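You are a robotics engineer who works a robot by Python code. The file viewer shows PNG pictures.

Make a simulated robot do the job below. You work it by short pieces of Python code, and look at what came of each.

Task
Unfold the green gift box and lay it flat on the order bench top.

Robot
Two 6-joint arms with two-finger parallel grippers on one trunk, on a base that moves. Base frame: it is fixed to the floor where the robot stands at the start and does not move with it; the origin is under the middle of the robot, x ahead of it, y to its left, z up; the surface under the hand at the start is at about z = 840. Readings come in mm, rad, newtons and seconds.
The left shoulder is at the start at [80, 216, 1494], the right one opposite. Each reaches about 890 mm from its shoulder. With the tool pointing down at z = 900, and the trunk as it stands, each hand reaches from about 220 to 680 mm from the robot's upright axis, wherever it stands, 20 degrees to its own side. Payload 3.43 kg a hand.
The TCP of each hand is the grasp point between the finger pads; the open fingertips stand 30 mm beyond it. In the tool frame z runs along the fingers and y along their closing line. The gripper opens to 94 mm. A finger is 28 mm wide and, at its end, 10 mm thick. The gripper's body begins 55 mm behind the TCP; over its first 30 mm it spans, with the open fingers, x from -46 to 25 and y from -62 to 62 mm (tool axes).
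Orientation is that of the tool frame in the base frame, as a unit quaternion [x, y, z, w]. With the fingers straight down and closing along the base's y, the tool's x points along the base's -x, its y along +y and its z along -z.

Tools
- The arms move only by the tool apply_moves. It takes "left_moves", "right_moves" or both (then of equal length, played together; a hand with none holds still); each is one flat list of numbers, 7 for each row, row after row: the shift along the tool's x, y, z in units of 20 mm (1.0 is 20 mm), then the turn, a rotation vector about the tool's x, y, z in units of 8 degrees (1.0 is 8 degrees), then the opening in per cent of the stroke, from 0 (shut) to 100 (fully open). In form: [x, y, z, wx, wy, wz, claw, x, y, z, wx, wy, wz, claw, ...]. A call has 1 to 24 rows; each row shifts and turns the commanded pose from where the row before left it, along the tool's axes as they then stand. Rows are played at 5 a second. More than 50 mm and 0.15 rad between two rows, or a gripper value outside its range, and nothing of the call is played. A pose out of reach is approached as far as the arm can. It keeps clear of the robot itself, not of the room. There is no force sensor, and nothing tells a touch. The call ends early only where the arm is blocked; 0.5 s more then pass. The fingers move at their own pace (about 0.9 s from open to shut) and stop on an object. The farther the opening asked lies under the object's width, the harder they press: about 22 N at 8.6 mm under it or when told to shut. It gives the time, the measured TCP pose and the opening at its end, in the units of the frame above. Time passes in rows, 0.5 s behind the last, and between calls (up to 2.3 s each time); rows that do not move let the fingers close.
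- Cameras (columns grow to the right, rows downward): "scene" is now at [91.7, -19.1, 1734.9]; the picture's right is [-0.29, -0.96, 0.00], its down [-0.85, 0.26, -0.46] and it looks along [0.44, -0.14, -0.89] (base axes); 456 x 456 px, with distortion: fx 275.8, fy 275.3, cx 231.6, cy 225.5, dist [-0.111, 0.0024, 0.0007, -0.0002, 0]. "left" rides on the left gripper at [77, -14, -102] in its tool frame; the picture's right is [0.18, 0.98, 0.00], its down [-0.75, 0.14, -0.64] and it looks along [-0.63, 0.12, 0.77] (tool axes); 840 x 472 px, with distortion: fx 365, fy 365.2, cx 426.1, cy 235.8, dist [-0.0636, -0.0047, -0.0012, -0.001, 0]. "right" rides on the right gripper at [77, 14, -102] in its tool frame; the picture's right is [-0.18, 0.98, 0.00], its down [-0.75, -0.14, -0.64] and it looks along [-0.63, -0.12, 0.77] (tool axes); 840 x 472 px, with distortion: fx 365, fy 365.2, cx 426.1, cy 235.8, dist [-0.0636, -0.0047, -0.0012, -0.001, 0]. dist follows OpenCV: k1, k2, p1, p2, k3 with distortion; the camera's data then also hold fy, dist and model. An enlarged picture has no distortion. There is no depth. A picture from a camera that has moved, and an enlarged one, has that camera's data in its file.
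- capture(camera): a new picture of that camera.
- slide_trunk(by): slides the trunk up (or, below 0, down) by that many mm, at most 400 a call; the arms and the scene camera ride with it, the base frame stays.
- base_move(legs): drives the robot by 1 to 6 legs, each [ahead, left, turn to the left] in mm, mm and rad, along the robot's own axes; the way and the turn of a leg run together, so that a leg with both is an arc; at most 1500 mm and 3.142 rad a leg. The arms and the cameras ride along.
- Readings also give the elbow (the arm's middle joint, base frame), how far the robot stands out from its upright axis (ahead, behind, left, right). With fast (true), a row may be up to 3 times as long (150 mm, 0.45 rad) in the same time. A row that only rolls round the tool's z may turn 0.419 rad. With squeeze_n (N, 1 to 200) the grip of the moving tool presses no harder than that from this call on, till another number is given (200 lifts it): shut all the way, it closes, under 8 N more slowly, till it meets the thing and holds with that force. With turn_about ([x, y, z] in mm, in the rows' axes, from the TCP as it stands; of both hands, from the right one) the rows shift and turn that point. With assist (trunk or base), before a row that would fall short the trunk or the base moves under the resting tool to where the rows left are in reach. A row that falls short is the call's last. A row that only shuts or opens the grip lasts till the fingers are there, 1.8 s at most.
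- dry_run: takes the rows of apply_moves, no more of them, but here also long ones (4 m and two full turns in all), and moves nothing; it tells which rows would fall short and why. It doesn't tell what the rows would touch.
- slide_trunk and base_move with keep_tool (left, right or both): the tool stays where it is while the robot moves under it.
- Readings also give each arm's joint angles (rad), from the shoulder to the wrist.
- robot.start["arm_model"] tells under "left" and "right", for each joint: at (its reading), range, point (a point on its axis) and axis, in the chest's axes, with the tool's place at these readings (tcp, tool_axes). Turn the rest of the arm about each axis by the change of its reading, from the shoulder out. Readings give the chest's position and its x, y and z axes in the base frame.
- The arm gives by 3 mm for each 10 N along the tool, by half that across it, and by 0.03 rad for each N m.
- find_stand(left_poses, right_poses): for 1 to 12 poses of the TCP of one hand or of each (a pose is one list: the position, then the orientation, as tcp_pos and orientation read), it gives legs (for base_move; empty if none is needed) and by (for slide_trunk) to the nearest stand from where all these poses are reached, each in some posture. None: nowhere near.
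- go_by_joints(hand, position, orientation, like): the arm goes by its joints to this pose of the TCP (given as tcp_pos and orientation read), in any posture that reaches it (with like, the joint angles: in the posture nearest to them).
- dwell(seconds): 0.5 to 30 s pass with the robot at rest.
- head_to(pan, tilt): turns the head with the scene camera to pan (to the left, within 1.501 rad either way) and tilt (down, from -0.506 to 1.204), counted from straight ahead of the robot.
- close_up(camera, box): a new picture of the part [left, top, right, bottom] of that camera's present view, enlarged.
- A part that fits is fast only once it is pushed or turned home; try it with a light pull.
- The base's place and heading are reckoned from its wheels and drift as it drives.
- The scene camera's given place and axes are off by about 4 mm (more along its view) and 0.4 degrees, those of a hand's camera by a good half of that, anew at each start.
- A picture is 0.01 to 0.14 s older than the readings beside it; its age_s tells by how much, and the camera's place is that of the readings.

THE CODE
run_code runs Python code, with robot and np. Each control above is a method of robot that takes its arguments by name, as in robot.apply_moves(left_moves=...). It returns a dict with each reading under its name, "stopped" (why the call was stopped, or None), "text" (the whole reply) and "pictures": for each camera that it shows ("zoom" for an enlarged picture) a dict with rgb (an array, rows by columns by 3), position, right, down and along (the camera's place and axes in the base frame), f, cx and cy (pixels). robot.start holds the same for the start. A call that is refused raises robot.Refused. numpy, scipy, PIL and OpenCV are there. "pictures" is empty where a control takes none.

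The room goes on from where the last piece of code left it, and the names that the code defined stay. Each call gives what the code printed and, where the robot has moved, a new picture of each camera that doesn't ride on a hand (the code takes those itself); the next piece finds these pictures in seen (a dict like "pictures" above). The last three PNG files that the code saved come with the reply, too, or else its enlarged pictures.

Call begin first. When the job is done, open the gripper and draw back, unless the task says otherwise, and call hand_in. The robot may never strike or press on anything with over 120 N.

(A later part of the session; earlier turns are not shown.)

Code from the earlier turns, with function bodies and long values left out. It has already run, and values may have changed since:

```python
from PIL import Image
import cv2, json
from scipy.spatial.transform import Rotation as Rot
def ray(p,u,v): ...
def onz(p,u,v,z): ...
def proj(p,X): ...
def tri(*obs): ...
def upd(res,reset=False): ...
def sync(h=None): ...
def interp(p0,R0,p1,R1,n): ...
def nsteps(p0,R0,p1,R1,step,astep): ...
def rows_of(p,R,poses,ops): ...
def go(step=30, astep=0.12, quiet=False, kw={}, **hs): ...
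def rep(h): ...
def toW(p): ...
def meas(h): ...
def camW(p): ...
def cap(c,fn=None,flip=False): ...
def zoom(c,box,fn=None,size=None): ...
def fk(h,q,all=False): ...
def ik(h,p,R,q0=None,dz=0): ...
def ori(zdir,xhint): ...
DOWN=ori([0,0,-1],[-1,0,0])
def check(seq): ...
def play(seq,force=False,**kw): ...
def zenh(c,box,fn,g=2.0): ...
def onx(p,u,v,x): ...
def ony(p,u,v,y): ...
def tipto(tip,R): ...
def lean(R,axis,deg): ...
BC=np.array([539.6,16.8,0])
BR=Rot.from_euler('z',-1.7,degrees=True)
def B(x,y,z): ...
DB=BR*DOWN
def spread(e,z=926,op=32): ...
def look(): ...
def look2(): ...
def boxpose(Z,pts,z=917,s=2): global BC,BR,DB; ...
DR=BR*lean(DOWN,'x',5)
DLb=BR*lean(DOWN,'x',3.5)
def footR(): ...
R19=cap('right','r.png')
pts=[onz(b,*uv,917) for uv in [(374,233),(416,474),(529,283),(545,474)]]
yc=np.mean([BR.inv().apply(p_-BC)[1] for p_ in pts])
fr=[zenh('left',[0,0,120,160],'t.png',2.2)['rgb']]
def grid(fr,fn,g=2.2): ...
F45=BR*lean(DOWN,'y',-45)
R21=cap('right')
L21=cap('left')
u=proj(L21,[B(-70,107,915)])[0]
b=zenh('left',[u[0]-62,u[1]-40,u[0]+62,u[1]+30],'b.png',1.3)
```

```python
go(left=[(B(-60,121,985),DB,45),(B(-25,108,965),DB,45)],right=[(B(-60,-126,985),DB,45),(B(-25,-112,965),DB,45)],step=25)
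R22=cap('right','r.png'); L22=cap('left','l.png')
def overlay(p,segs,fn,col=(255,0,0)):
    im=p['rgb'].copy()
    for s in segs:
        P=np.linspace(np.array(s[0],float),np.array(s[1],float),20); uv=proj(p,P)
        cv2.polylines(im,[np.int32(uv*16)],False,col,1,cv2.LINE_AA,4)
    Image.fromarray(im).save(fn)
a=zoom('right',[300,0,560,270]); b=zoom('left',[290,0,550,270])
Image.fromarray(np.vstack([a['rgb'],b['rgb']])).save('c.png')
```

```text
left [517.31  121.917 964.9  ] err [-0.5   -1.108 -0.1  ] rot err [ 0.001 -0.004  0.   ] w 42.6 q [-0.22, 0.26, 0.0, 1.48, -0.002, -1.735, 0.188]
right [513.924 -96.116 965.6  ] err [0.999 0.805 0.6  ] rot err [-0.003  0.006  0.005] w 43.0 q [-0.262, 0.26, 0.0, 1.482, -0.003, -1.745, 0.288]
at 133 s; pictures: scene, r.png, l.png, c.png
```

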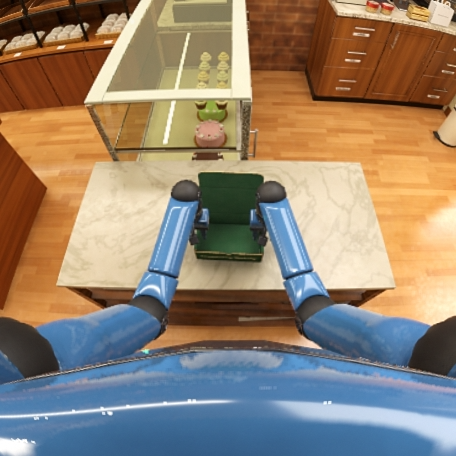

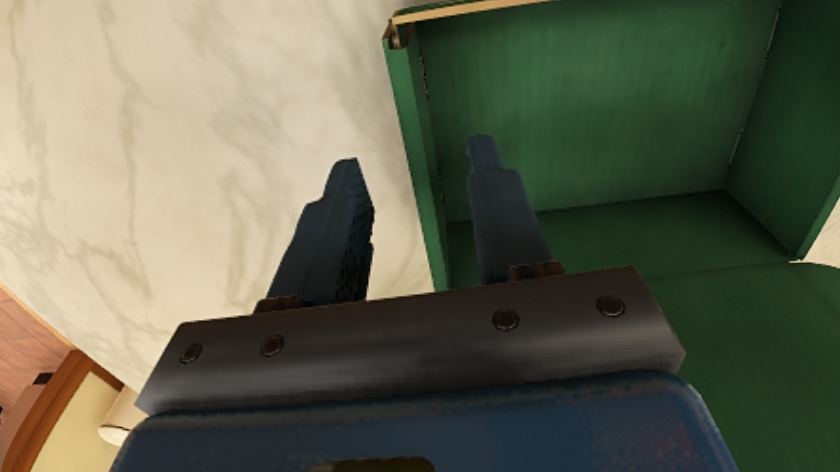

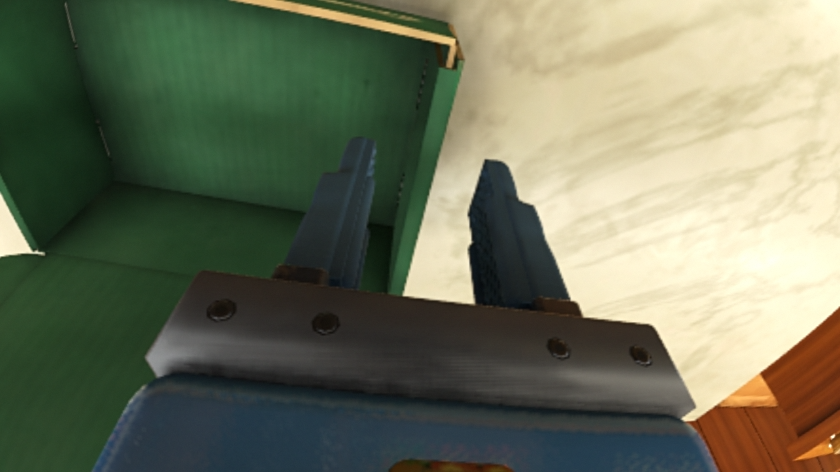

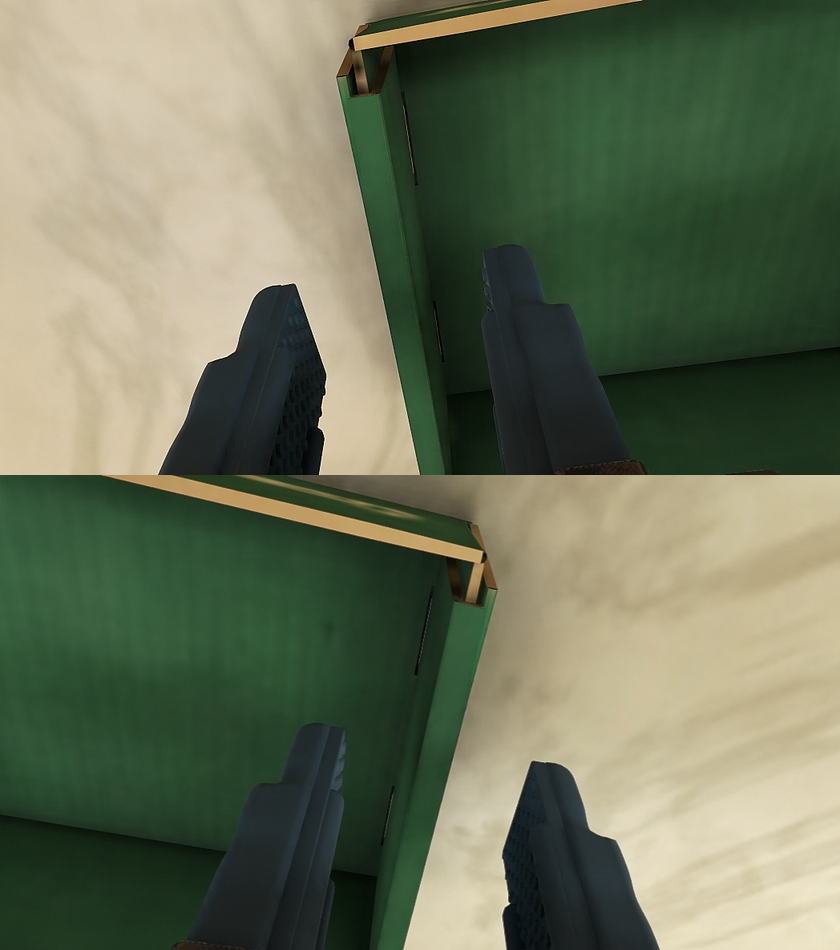

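```python
pr=[onz(a,*uv,917) for uv in [(336,77),(420,474),(379,95),(443,474)]]
pl=[onz(b,*uv,917) for uv in [(497,114),(409,474),(453,126),(378,474)]]
print(np.array(pr),np.array(pl))
ang=np.mean([np.arctan2(*(p[1]-p[0])[[1,0]]) for p in (pr,pl)]); print(np.degrees(ang), np.degrees(np.arctan2(-(pl[0]-pr[0])[0],(pl[0]-pr[0])[1])))
BR=Rot.from_euler('z',ang); DB=BR*DOWN
m=(pr[0]+pl[0])/2; BC=m+BR.apply([74.5,0,0]); BC[2]=0; print(BC)
def inB(p): return BR.inv().apply(np.array(p)-BC)
print([inB(p) for p in pr+pl])
YO=(inB(pl[0])[1]-inB(pr[0])[1])/2; print(YO)
def rollpose(s,beta,h=8,x=-15,op=0,dy=0,dz=0):
    # s=+1 left, -1 right
    R=BR*lean(DOWN,'x',-s*beta); b_=np.radians(beta); w=9.2*np.cos(b_)+h*np.sin(b_)
    return (B(x,s*(YO+dy),917-h+dz)-R.apply([0,s*w/2,30]),R,op)
go(left=rollpose(1,0,op=35),right=rollpose(-1,0,op=35),step=10)
go(left=(None,None,0),right=(None,None,0))
def look2():
    r_=zoom('right',[680,0,840,200])['rgb']; l_=zoom('left',[0,0,160,200])['rgb']
    return [l_,r_]
fr=look2()
for be in (12,24):
    go(left=rollpose(1,be),right=rollpose(-1,be),step=3,astep=0.04)
    fr+=look2()
grid(fr,'a.png',1.8)
Image.fromarray(np.vstack([cap('right')['rgb'],cap('left')['rgb']])).save('c.png')
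```

```text
[[ 463.212 -104.092  917.   ]
 [ 586.85  -109.647  917.   ]
 [ 468.559  -95.727  917.   ]
 [ 588.401 -101.881  917.   ]] [[474.602 130.094 917.   ]
 [590.922 126.741 917.   ]
 [478.664 120.872 917.   ]
 [592.639 116.28  917.   ]]
-2.11185174550226 -2.7845657169041913
[543.356  10.256   0.   ]
[array([ -75.876, -117.223,  917.   ]), array([  47.883, -118.218,  917.   ]), array([ -70.841, -108.667,  917.   ]), array([  49.147, -110.4  ,  917.   ]), array([-73.124, 117.223, 917.   ]), array([ 43.241, 118.159, 917.   ]), array([-68.725, 108.157, 917.   ]), array([ 45.342, 107.768, 917.   ])]
117.2233899961465
left [531.953 123.188 938.3  ] err [-0.563 -0.167 -0.7  ] rot err [ 0.002 -0.002 -0.003] w 32.6 q [-0.213, 0.304, 0.0, 1.335, -0.002, -1.637, 0.164]
right [ 524.73  -101.068  937.7  ] err [ 0.514  0.67  -1.3  ] rot err [0.003 0.008 0.003] w 33.0 q [-0.241, 0.288, 0.0, 1.36, 0.003, -1.653, 0.284]
left [531.697 121.418 938.6  ] err [-0.819 -1.937 -0.4  ] rot err [-0.004 -0.001 -0.007] w 8.6 q [-0.213, 0.305, 0.0, 1.333, 0.003, -1.637, 0.161]
right [ 524.732 -100.119  939.9  ] err [0.516 1.619 0.9  ] rot err [0.005 0.007 0.001] w 8.6 q [-0.244, 0.29, 0.0, 1.358, 0.007, -1.653, 0.291]
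left [531.928 126.446 938.7  ] err [-0.796 -2.529 -0.753] rot err [ 0.004 -0.005 -0.007] w 10.4 q [-0.113, 0.288, 0.0, 1.347, 0.204, -1.616, 0.075]
right [ 523.839 -104.419  940.4  ] err [-0.17   2.939  0.947] rot err [-0.003  0.005 -0.002] w 10.4 q [-0.143, 0.255, 0.0, 1.395, 0.206, -1.614, 0.204]
left [532.41  131.346 937.1  ] err [-0.529 -3.478 -1.677] rot err [ 0.001 -0.001 -0.007] w 12.1 q [-0.01, 0.291, 0.0, 1.299, 0.417, -1.602, -0.031]
right [ 523.606 -111.344  939.   ] err [-0.188  1.864  0.223] rot err [ 0.     0.007 -0.004] w 12.3 q [-0.038, 0.237, 0.0, 1.375, 0.417, -1.58, 0.099]
at 138 s; pictures: scene, a.png, c.png
```

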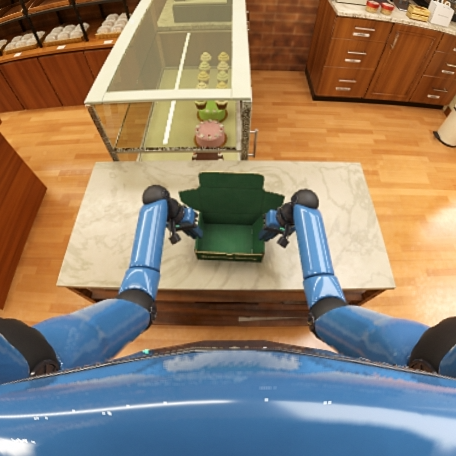

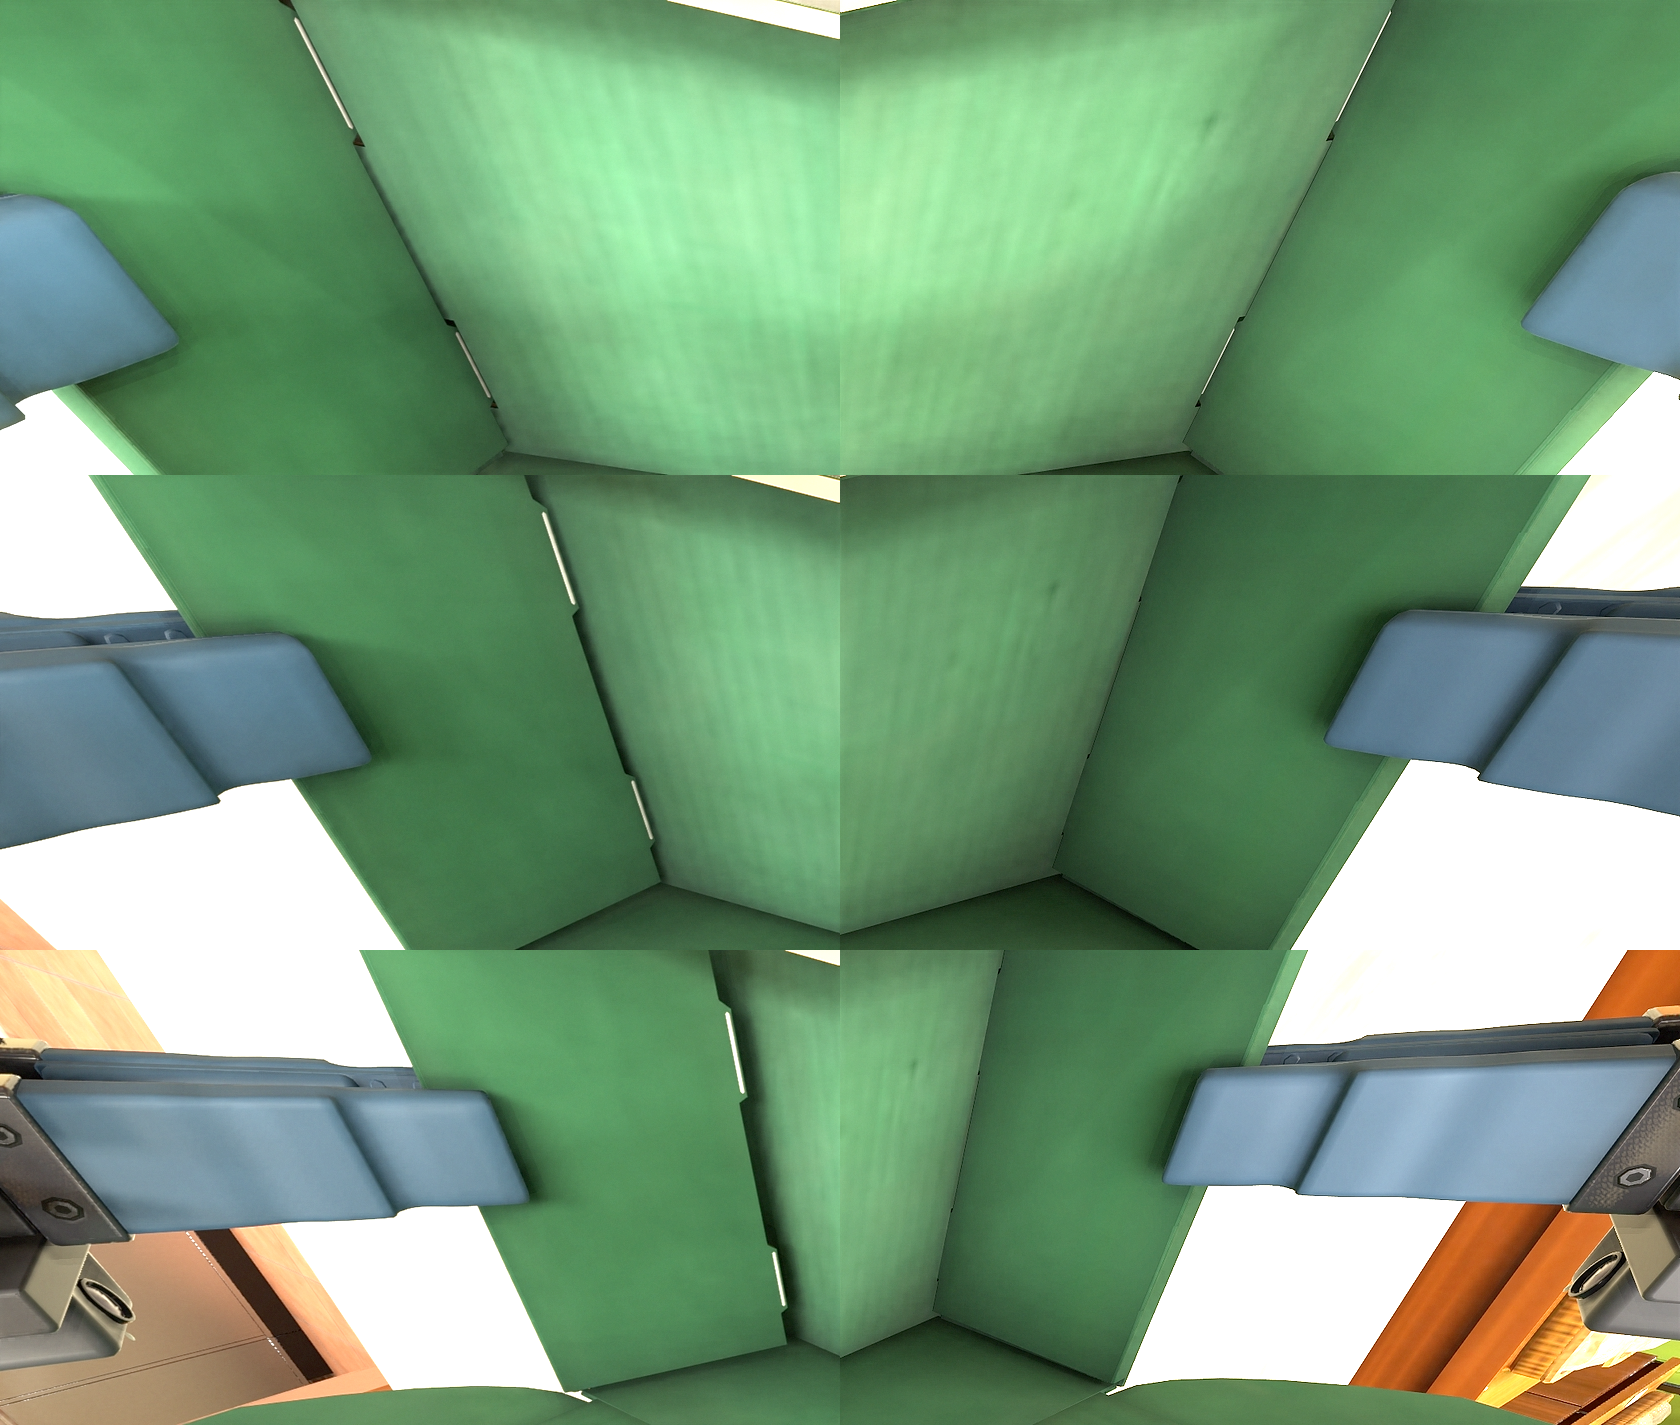

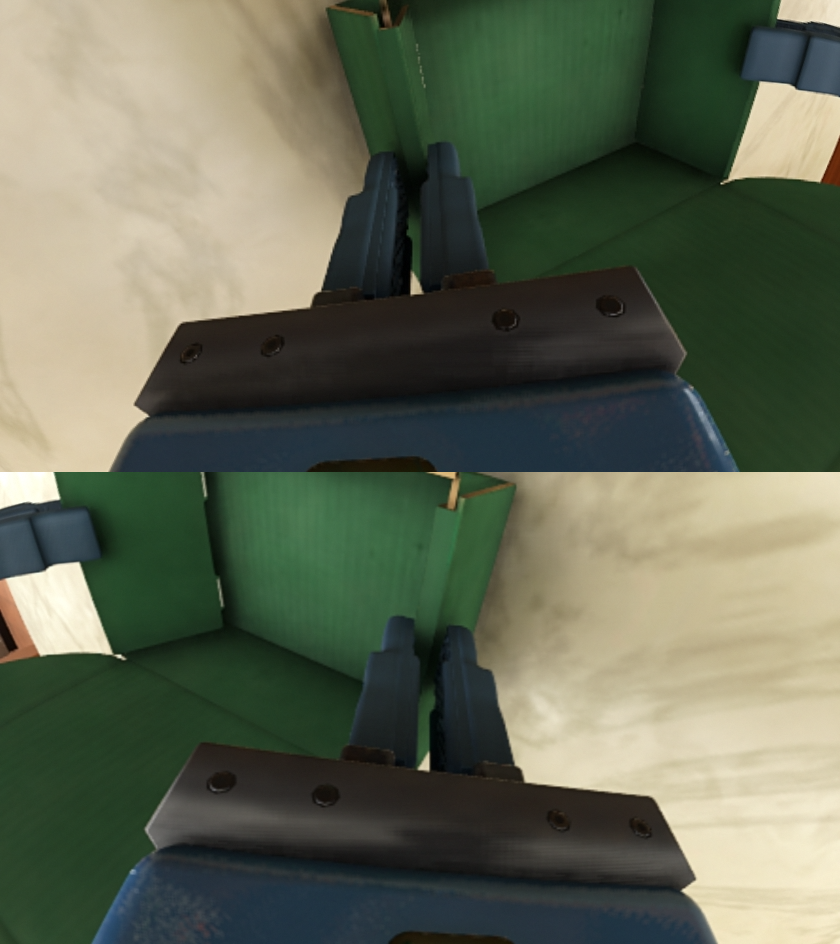

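```python
YO=114.8
def rollQ(s,beta,h=8,x=-15,op=0,dy=0,dz=0):
    R=BR*lean(DOWN,'x',-s*beta); b_=np.radians(beta)
    Q=B(x,s*(YO-4.6+dy),917+dz)
    return (Q-R.apply([0,-s*h*np.tan(b_)/2,30-h]),R,op)
print(rollQ(1,0)[0],rollQ(1,24)[0],rollpose(1,24)[0])
go(left=(None,None,30))
go(left=rollQ(1,-12,op=30),right=rollpose(-1,24,dy=0),step=4,astep=0.1)
go(left=(None,None,0))
fr=[]
def lookL():
    p=cap('right'); u=proj(p,[B(0,105,843)])[0]
    x0=np.clip(u[0]-80,0,680); return zoom('right',[x0,0,x0+160,200])['rgb']
for be,dz in ((-4,0.7),(3,1.5),(10,2.2),(18,3)):
    go(left=rollQ(1,be,dz=dz),step=3,astep=0.04)
    fr+=[lookL()]
rep('right')
grid(fr,'a.png',1.8)
```

```text
[532.427 120.934 939.   ] [532.817 131.502 936.374] [532.85  132.403 938.777]
left [532.858 134.128 938.5  ] err [-0.082 -0.696 -0.277] rot err [-0.007 -0.002 -0.007] w 27.9 q [-0.003, 0.293, 0.0, 1.295, 0.424, -1.604, -0.038]
left [533.457 114.837 936.5  ] err [ 1.228 -0.694 -1.842] rot err [ 0.002 -0.    -0.005] w 28.6 q [-0.318, 0.34, 0.0, 1.265, -0.206, -1.66, 0.257]
right [ 524.017 -110.996  938.9  ] err [ 0.135 -0.211  0.123] rot err [-0.005  0.01   0.006] w 9.4 q [-0.04, 0.241, 0.0, 1.372, 0.412, -1.583, 0.096]
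left [531.755 118.066 937.7  ] err [-0.474  2.534 -0.642] rot err [ 0.019 -0.001  0.003] w 15.1 q [-0.318, 0.34, 0.0, 1.262, -0.222, -1.66, 0.26]
left [531.571 121.481 936.7  ] err [-0.79   2.36  -2.927] rot err [ 0.058 -0.003  0.   ] w 20.1 q [-0.272, 0.321, 0.0, 1.297, -0.127, -1.646, 0.22]
left [531.824 121.671 938.1  ] err [-0.653 -0.623 -2.359] rot err [ 0.053 -0.01   0.001] w 29.3 q [-0.215, 0.302, 0.0, 1.333, -0.002, -1.628, 0.173]
left [533.251 124.04  937.7  ] err [ 0.658 -1.405 -3.043] rot err [ 0.053 -0.007  0.001] w 37.5 q [-0.159, 0.293, 0.0, 1.344, 0.119, -1.618, 0.12]
left [534.234 125.208 938.2  ] err [ 1.51  -3.754 -2.322] rot err [ 0.056 -0.01   0.001] w 45.5 q [-0.094, 0.286, 0.0, 1.337, 0.257, -1.6, 0.058]
right [ 526.334 -106.225  941.7  ] err [2.451 4.56  2.923] rot err [0.01  0.008 0.007] w 10.2 q [-0.044, 0.244, 0.0, 1.375, 0.428, -1.587, 0.098]
at 146 s; pictures: scene, a.png
```

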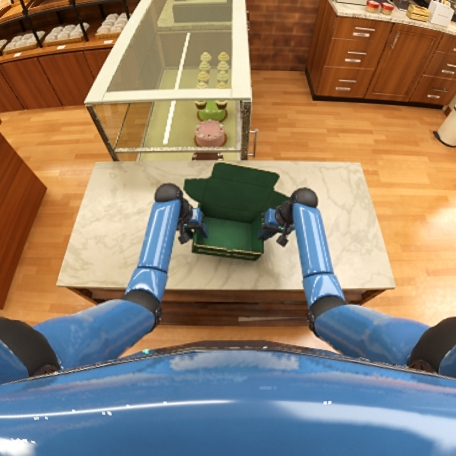

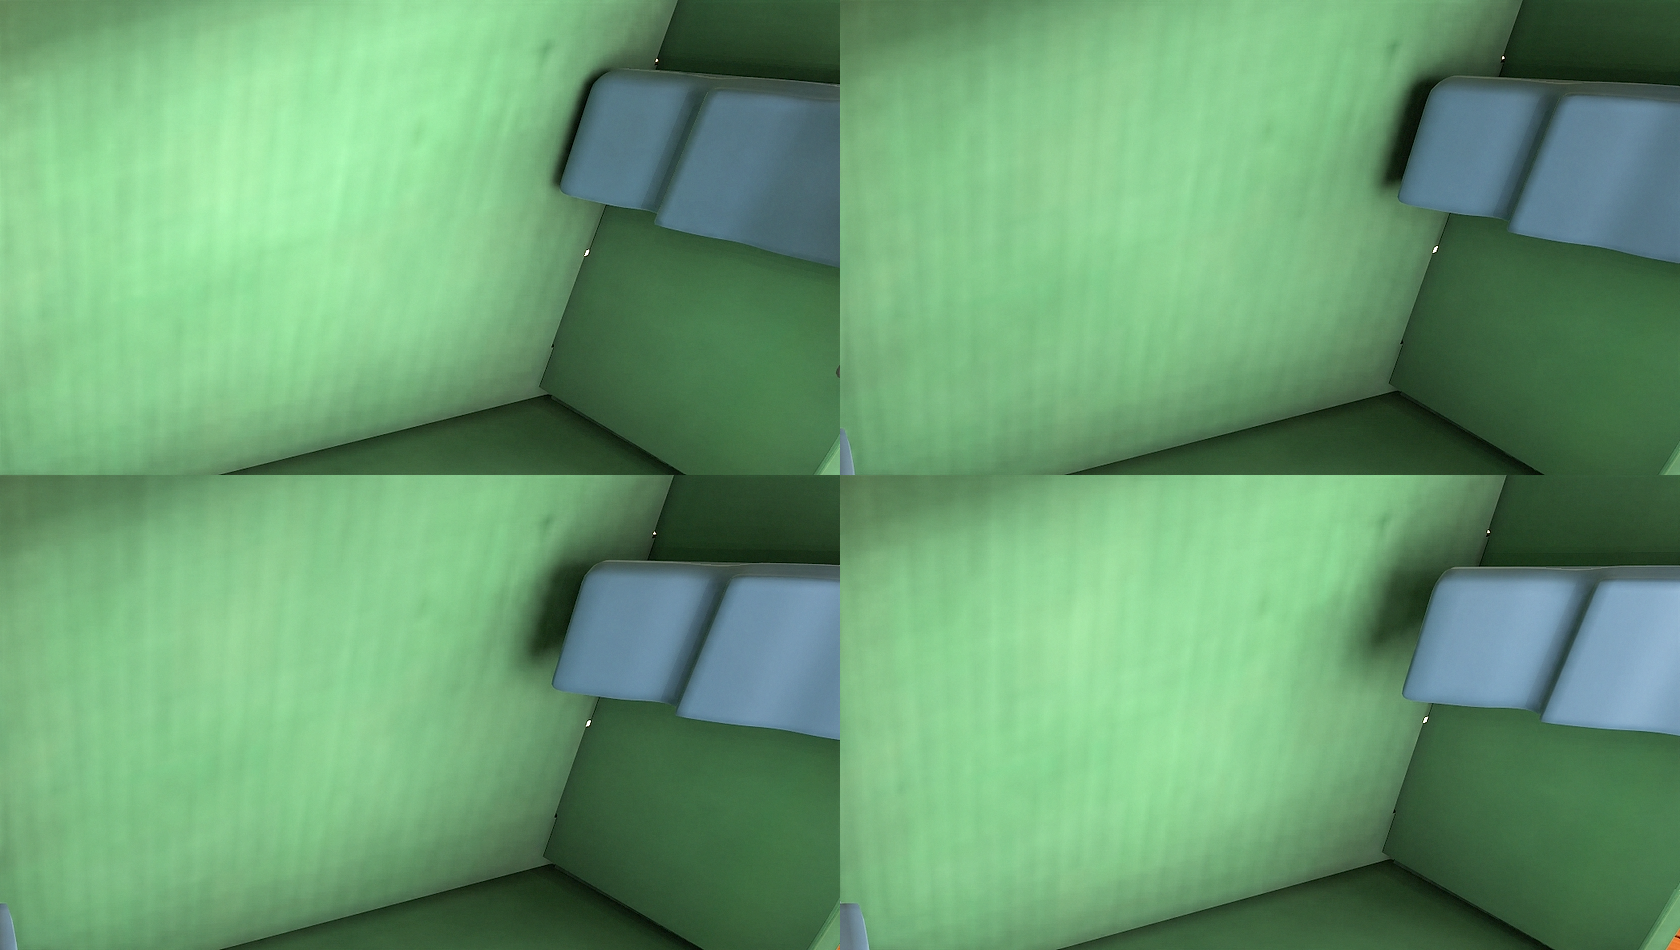

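```python
p_,R_,_=rollQ(1,-5)
go(left=(p_,R_,65),step=4,astep=0.08)
Z10=zoom('scene',[160,155,300,295],'z.png',2)
Image.fromarray(np.vstack([cap('right')['rgb'],cap('left')['rgb']])).save('c.png')
```

```text
left [532.766 117.874 937.8  ] err [ 0.422 -0.795 -1.086] rot err [-0.002  0.003 -0.003] w 60.5 q [-0.257, 0.321, 0.0, 1.306, -0.084, -1.646, 0.204]
at 148 s; pictures: scene, z.png, c.png
```

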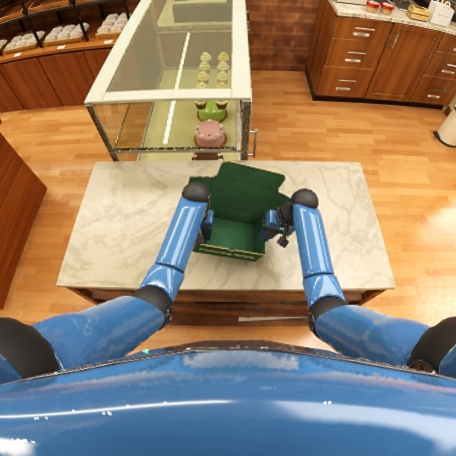

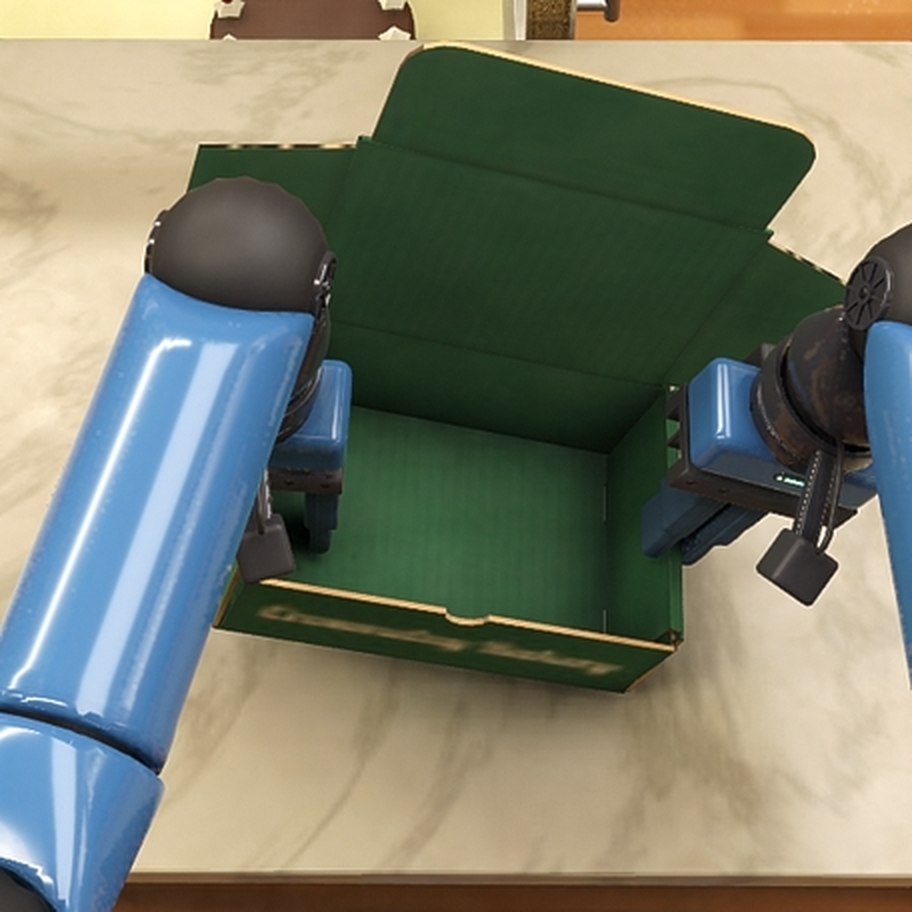

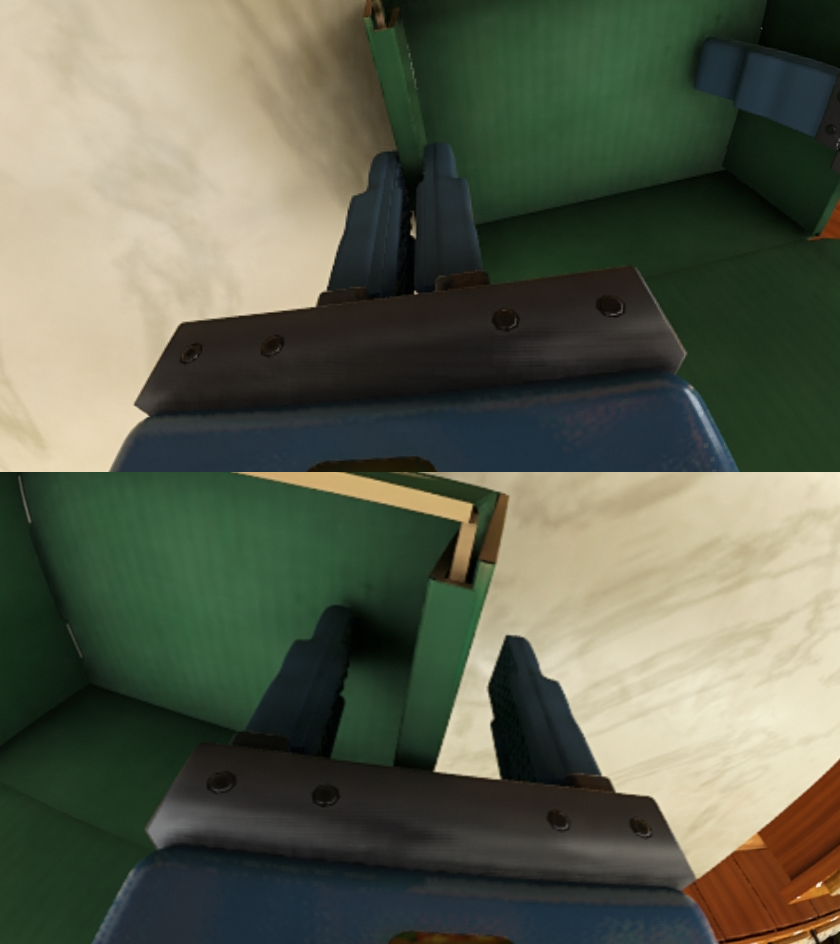

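```python
p_,R_,_=rollQ(1,0)
go(right=rollpose(-1,3,dz=0.5),left=(p_,R_,65),step=3,astep=0.04)
go(right=(None,None,40))
go(right=(B(-15,-110,965),DB,40),left=(B(-15,110,965),DB,40),step=10)
a=zoom('right',[300,0,560,270]); b=zoom('left',[290,0,550,270])
Image.fromarray(np.vstack([a['rgb'],b['rgb']])).save('c.png')
grid(look2(),'a.png',1.8)
```

```text
right [ 524.953 -100.468  940.1  ] err [0.698 0.222 0.39 ] rot err [ 0.002  0.004 -0.001] w 9.0 q [-0.22, 0.279, 0.0, 1.377, 0.056, -1.644, 0.271]
left [534.067 119.991 938.   ] err [ 1.639 -0.943 -1.   ] rot err [-0.003  0.004 -0.003] w 60.5 q [-0.215, 0.309, 0.0, 1.326, 0.003, -1.637, 0.168]
right [524.164 -99.359 941.3  ] err [-0.091  1.33   1.59 ] rot err [ 0.002  0.006 -0.001] w 38.0 q [-0.22, 0.278, 0.0, 1.379, 0.056, -1.646, 0.272]
right [ 524.036 -100.561  966.7  ] err [-0.277 -1.444  1.7  ] rot err [-0.003  0.004 -0.003] w 38.0 q [-0.248, 0.291, 0.0, 1.44, 0.0, -1.737, 0.297]
left [532.361 121.006 963.9  ] err [-0.059  0.272 -1.1  ] rot err [-0.003  0.004 -0.003] w 37.6 q [-0.216, 0.307, 0.0, 1.412, 0.003, -1.719, 0.168]
at 152 s; pictures: scene, c.png, a.png
```

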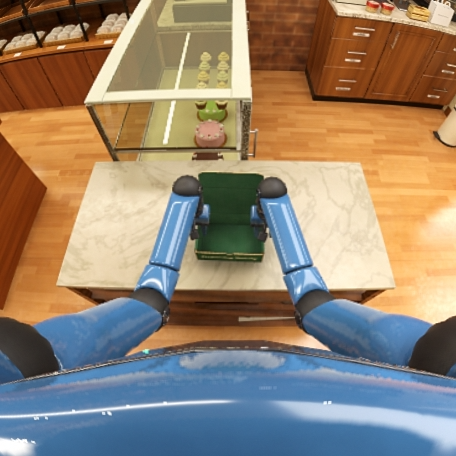

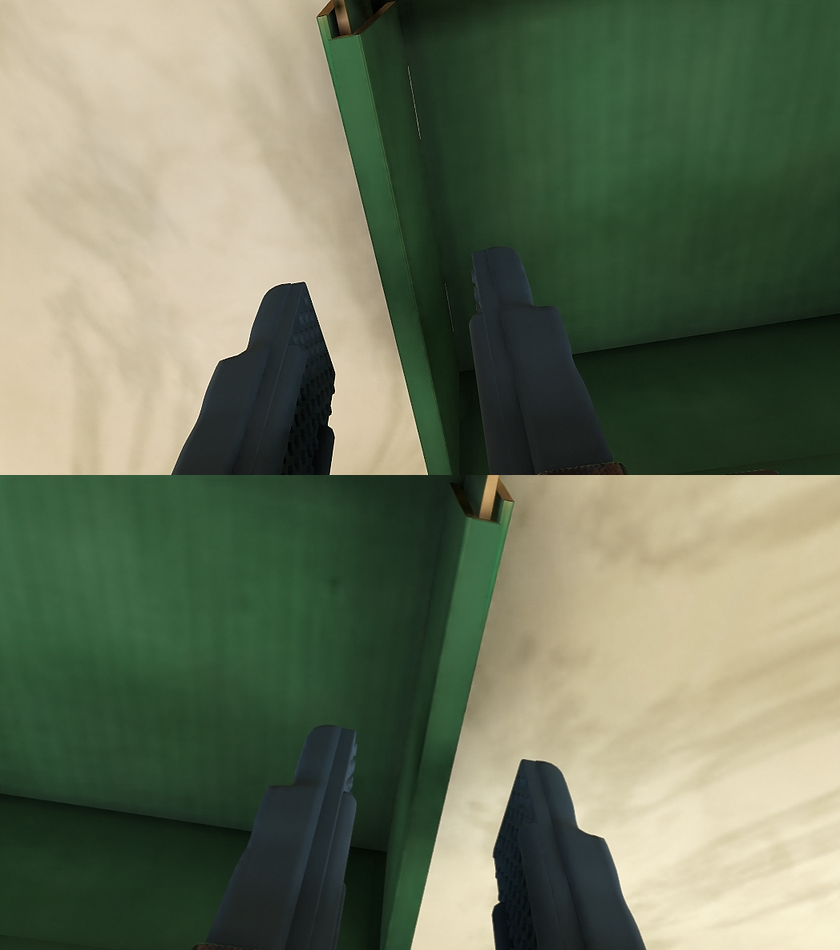

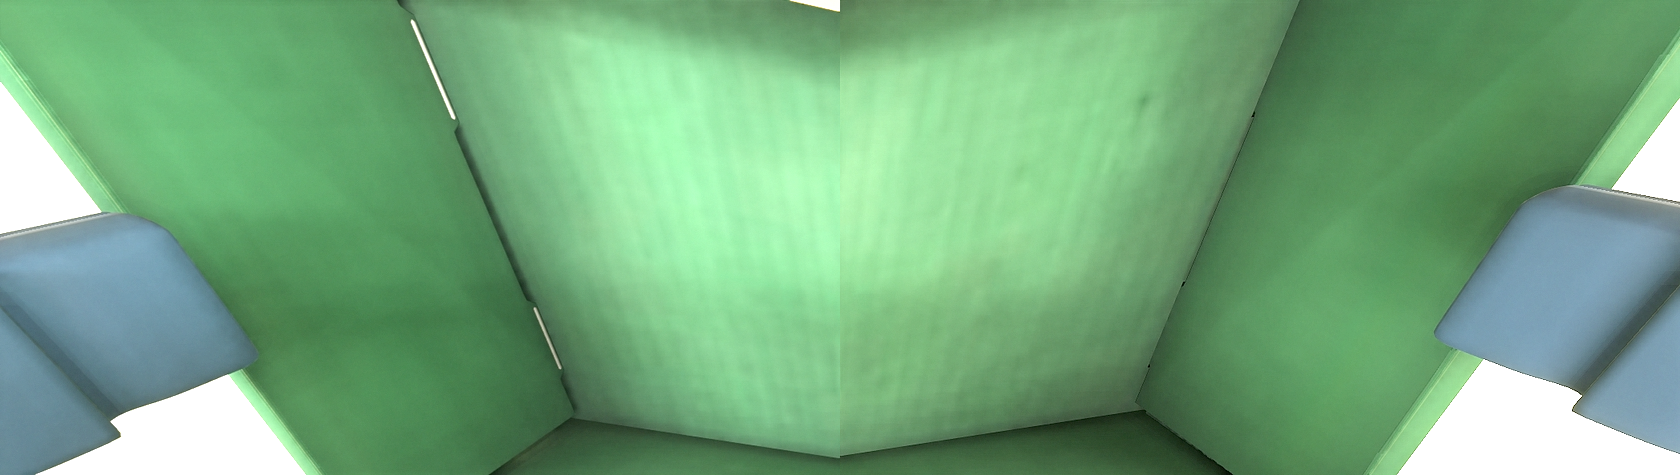

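```python
pr=[onz(a,*uv,917) for uv in [(317,17),(428,474)]]
pl=[onz(b,*uv,917) for uv in [(515,27),(414,474),(466,41),(386,474)]]
print([inB(p) for p in pr+pl])
yl=np.mean([inB(p)[1] for p in pl]); print(yl)
DRb=BR*lean(DOWN,'x',-3)
go(right=[(B(-10,-110,980),DB,100),(B(-10,-15,980),DRb,100),(B(-10,-15,885),DRb,100)],step=25)
go(right=(B(-10,-15,865),DRb,100),step=4)
dy=yl-110.2
go(left=rollQ(1,-10,op=35,dy=dy),step=8)
go(left=(None,None,0))
def lookL():
    return zoom('right',[660,0,840,280])['rgb']
fr=[]
for be,dz in ((-3,2.5),(4,4),(11,5),(20,6)):
    go(left=rollQ(1,be,dz=dz,dy=dy),step=3,astep=0.04)
    fr+=[lookL()]
rep('right')
grid(fr,'a.png',1.8)
```

```text
[array([ -75.392, -118.007,  917.   ]), array([  60.776, -117.996,  917.   ]), array([-74.185, 115.421, 917.   ]), array([ 57.679, 116.36 , 917.   ]), array([-69.92 , 106.054, 917.   ]), array([ 59.44 , 107.009, 917.   ])]
111.21086774812305
right [532.016  -3.841 885.4  ] err [-0.795  0.525  0.4  ] rot err [0.001 0.005 0.005] w 93.9 q [-0.449, 0.476, 0.0, 0.897, -0.045, -1.405, 0.497]
right [532.268  -4.284 874.8  ] err [-0.543  0.082  9.8  ] rot err [ 0.022 -0.     0.005] w 93.1 q [-0.44, 0.499, 0.0, 0.817, -0.028, -1.337, 0.485]
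left [533.301 116.261 938.7  ] err [ 1.003 -1.171  0.157] rot err [-0.005 -0.006 -0.003] w 33.0 q [-0.295, 0.339, 0.0, 1.272, -0.166, -1.648, 0.237]
left [532.101 117.338 938.3  ] err [-0.197 -0.094 -0.243] rot err [-0.005 -0.006 -0.003] w 10.6 q [-0.295, 0.337, 0.0, 1.272, -0.164, -1.644, 0.237]
left [533.498 120.118 938.3  ] err [ 1.083 -0.466 -3.159] rot err [-0.005 -0.003 -0.003] w 9.2 q [-0.236, 0.316, 0.0, 1.314, -0.047, -1.637, 0.185]
left [533.217 122.554 938.2  ] err [ 0.686 -1.203 -4.727] rot err [ 0.009 -0.003 -0.003] w 9.2 q [-0.182, 0.305, 0.0, 1.333, 0.061, -1.627, 0.136]
left [534.111 127.169 937.8  ] err [ 1.463  0.268 -5.647] rot err [ 0.009 -0.003 -0.004] w 10.2 q [-0.122, 0.297, 0.0, 1.335, 0.183, -1.614, 0.082]
left [534.276 131.438 940.4  ] err [ 1.484  0.608 -2.775] rot err [ 0.013 -0.005 -0.005] w 11.7 q [-0.047, 0.297, 0.0, 1.311, 0.337, -1.604, 0.009]
right [535.022  -2.739 873.8  ] err [2.211 1.627 8.8  ] rot err [0.027 0.003 0.007] w 93.1 q [-0.436, 0.494, 0.0, 0.831, -0.021, -1.339, 0.48]
at 162 s; pictures: scene, a.png
```

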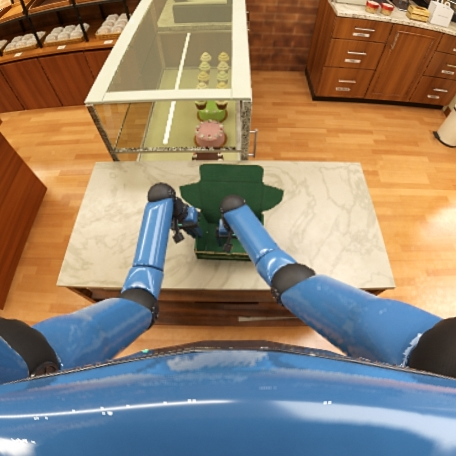

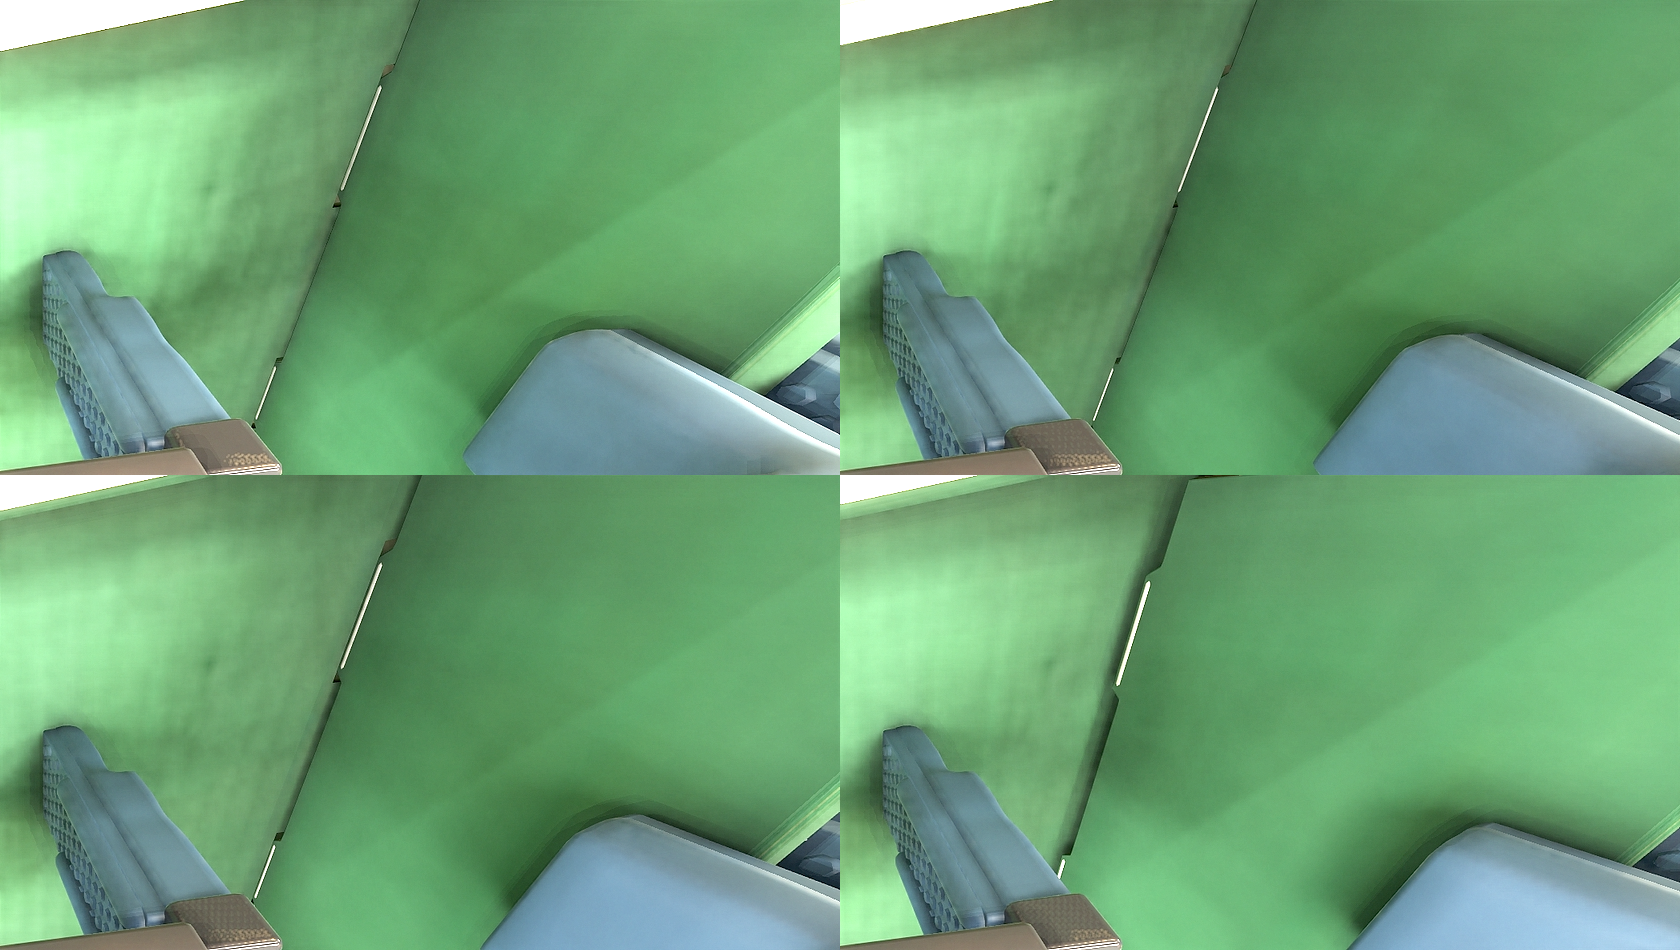

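```python
go(left=(None,None,35))
go(right=(B(-10,-15,885),DRb,100),step=6)
p_,R_,_=rollQ(1,20,dz=6,dy=dy)
go(left=[(p_-R_.apply([0,0,30]),R_,35),(B(-30,210,990),DB,35)],right=[(B(-10,-15,930),DB,100),(B(-10,-15,985),DB,100),(B(-30,-210,990),DB,35)],step=25)
sync()
Z11=zoom('scene',[160,145,300,285],'z.png',2)
Image.fromarray(np.vstack([cap('right')['rgb'],cap('left')['rgb']])).save('c.png')
```

```text
left [534.717 130.425 941.6  ] err [ 1.925 -0.405 -1.575] rot err [-0.004 -0.007 -0.004] w 32.3 q [-0.04, 0.295, 0.0, 1.319, 0.354, -1.609, 0.003]
right [532.935  -2.799 886.7  ] err [0.124 1.567 1.7  ] rot err [0.001 0.005 0.005] w 93.9 q [-0.449, 0.476, 0.0, 0.899, -0.045, -1.405, 0.497]
left [522.987 221.772 990.4  ] err [1.872 0.554 0.4  ] rot err [-0.007 -0.005 -0.005] w 32.3 q [0.005, 0.251, 0.0, 1.569, 0.007, -1.817, -0.054]
right [ 505.872 -197.706  989.7  ] err [ 0.234  0.79  -0.3  ] rot err [0.001 0.004 0.001] w 32.6 q [-0.031, 0.204, 0.0, 1.635, 0.0, -1.843, 0.073]
at 168 s; pictures: scene, z.png, c.png
```

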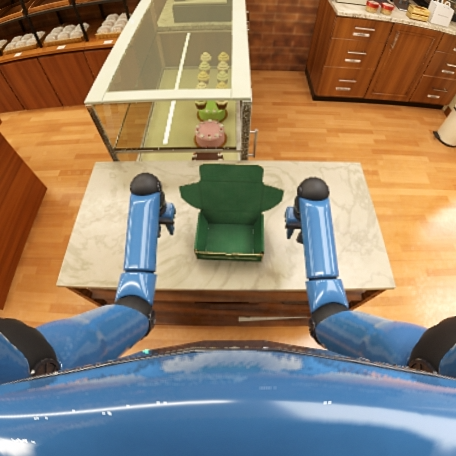

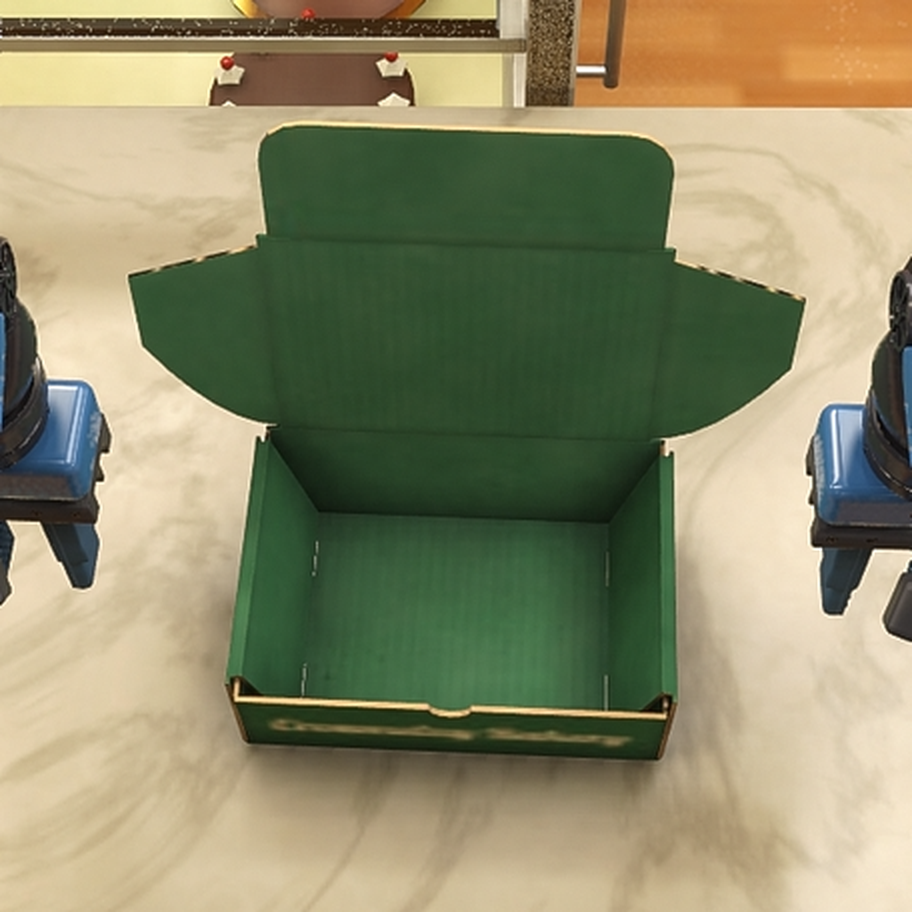

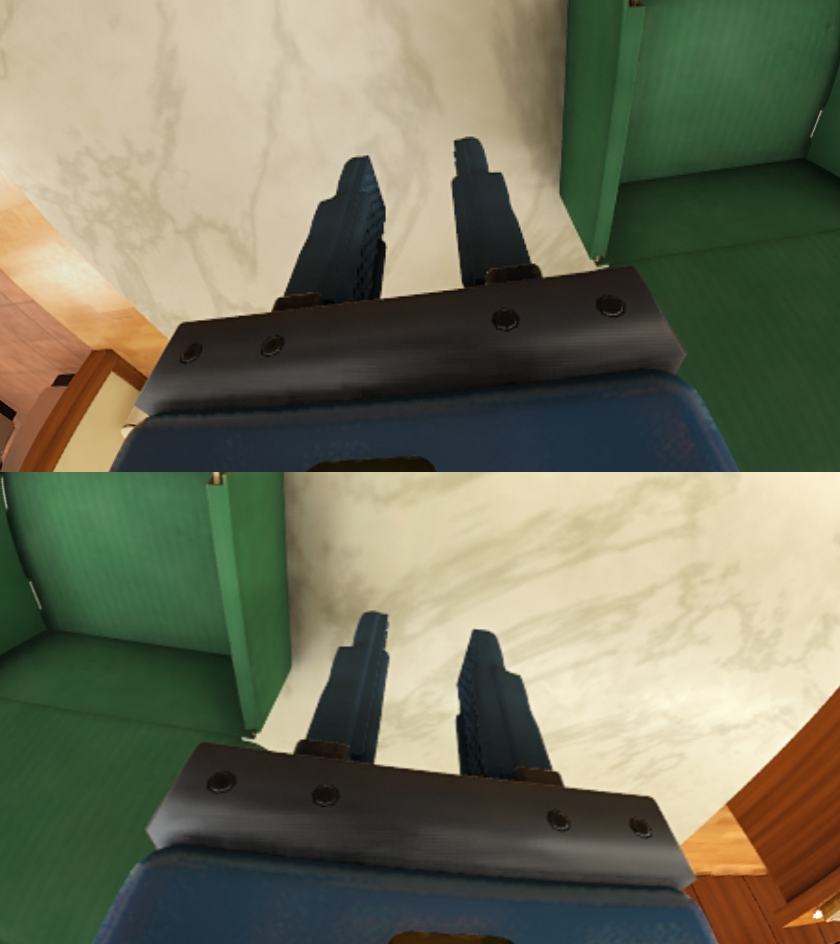

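```python
boxpose(Z11,[(225,683),(678,699),(255,438),(674,452)],z=916)
print([inB(onz(Z11,u/2,v/2,840)) for u,v in [(243,742),(661,760)]])
def padpose(s,y,z,beta,op=30,h=5,x=-5):
    # inner pad point h above the tip placed at box (x, s*y, z)
    R=BR*lean(DOWN,'x',-s*beta); w=op*.94
    return (B(x,s*y,z)-R.apply([0,-s*w/2,30-h]),R,op)
def both(f,*a,**k): return dict(left=f(1,*a,**k),right=f(-1,*a,**k))
go(**both(padpose,100,950,30),step=25)
go(**both(padpose,100,920,30),step=8)
Z12=zoom('scene',[170,165,290,285],'z.png',2)
Image.fromarray(np.vstack([cap('right')['rgb'],cap('left')['rgb']])).save('c.png')
```

```text
[array([472.365, 126.242, 916.   ]), array([ 465.138, -104.319,  916.   ]), array([620.437, 120.804, 916.   ]), array([ 612.992, -109.825,  916.   ])] [542.733   8.226   0.   ] -1.8221846015002123
[array([-74.633, 114.847, 840.   ]), array([ -76.259, -113.562,  840.   ])]
left [540.19  131.712 962.6  ] err [-1.511 -1.32  -2.001] rot err [0.001 0.005 0.003] w 28.2 q [0.03, 0.314, 0.0, 1.314, 0.524, -1.658, -0.031]
right [ 534.82  -118.162  965.1  ] err [ 1.05  -1.899  0.499] rot err [-0.004 -0.002  0.006] w 28.5 q [0.017, 0.262, 0.0, 1.395, 0.522, -1.634, 0.058]
left [540.508 132.344 933.2  ] err [-1.193 -0.688 -1.401] rot err [0.001 0.005 0.003] w 28.2 q [0.03, 0.325, 0.0, 1.203, 0.52, -1.573, -0.08]
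right [ 534.22  -117.623  935.6  ] err [ 0.45  -1.36   0.999] rot err [-0.004 -0.002  0.006] w 28.5 q [0.016, 0.269, 0.0, 1.292, 0.52, -1.55, 0.012]
at 171 s; pictures: scene, z.png, c.png
```

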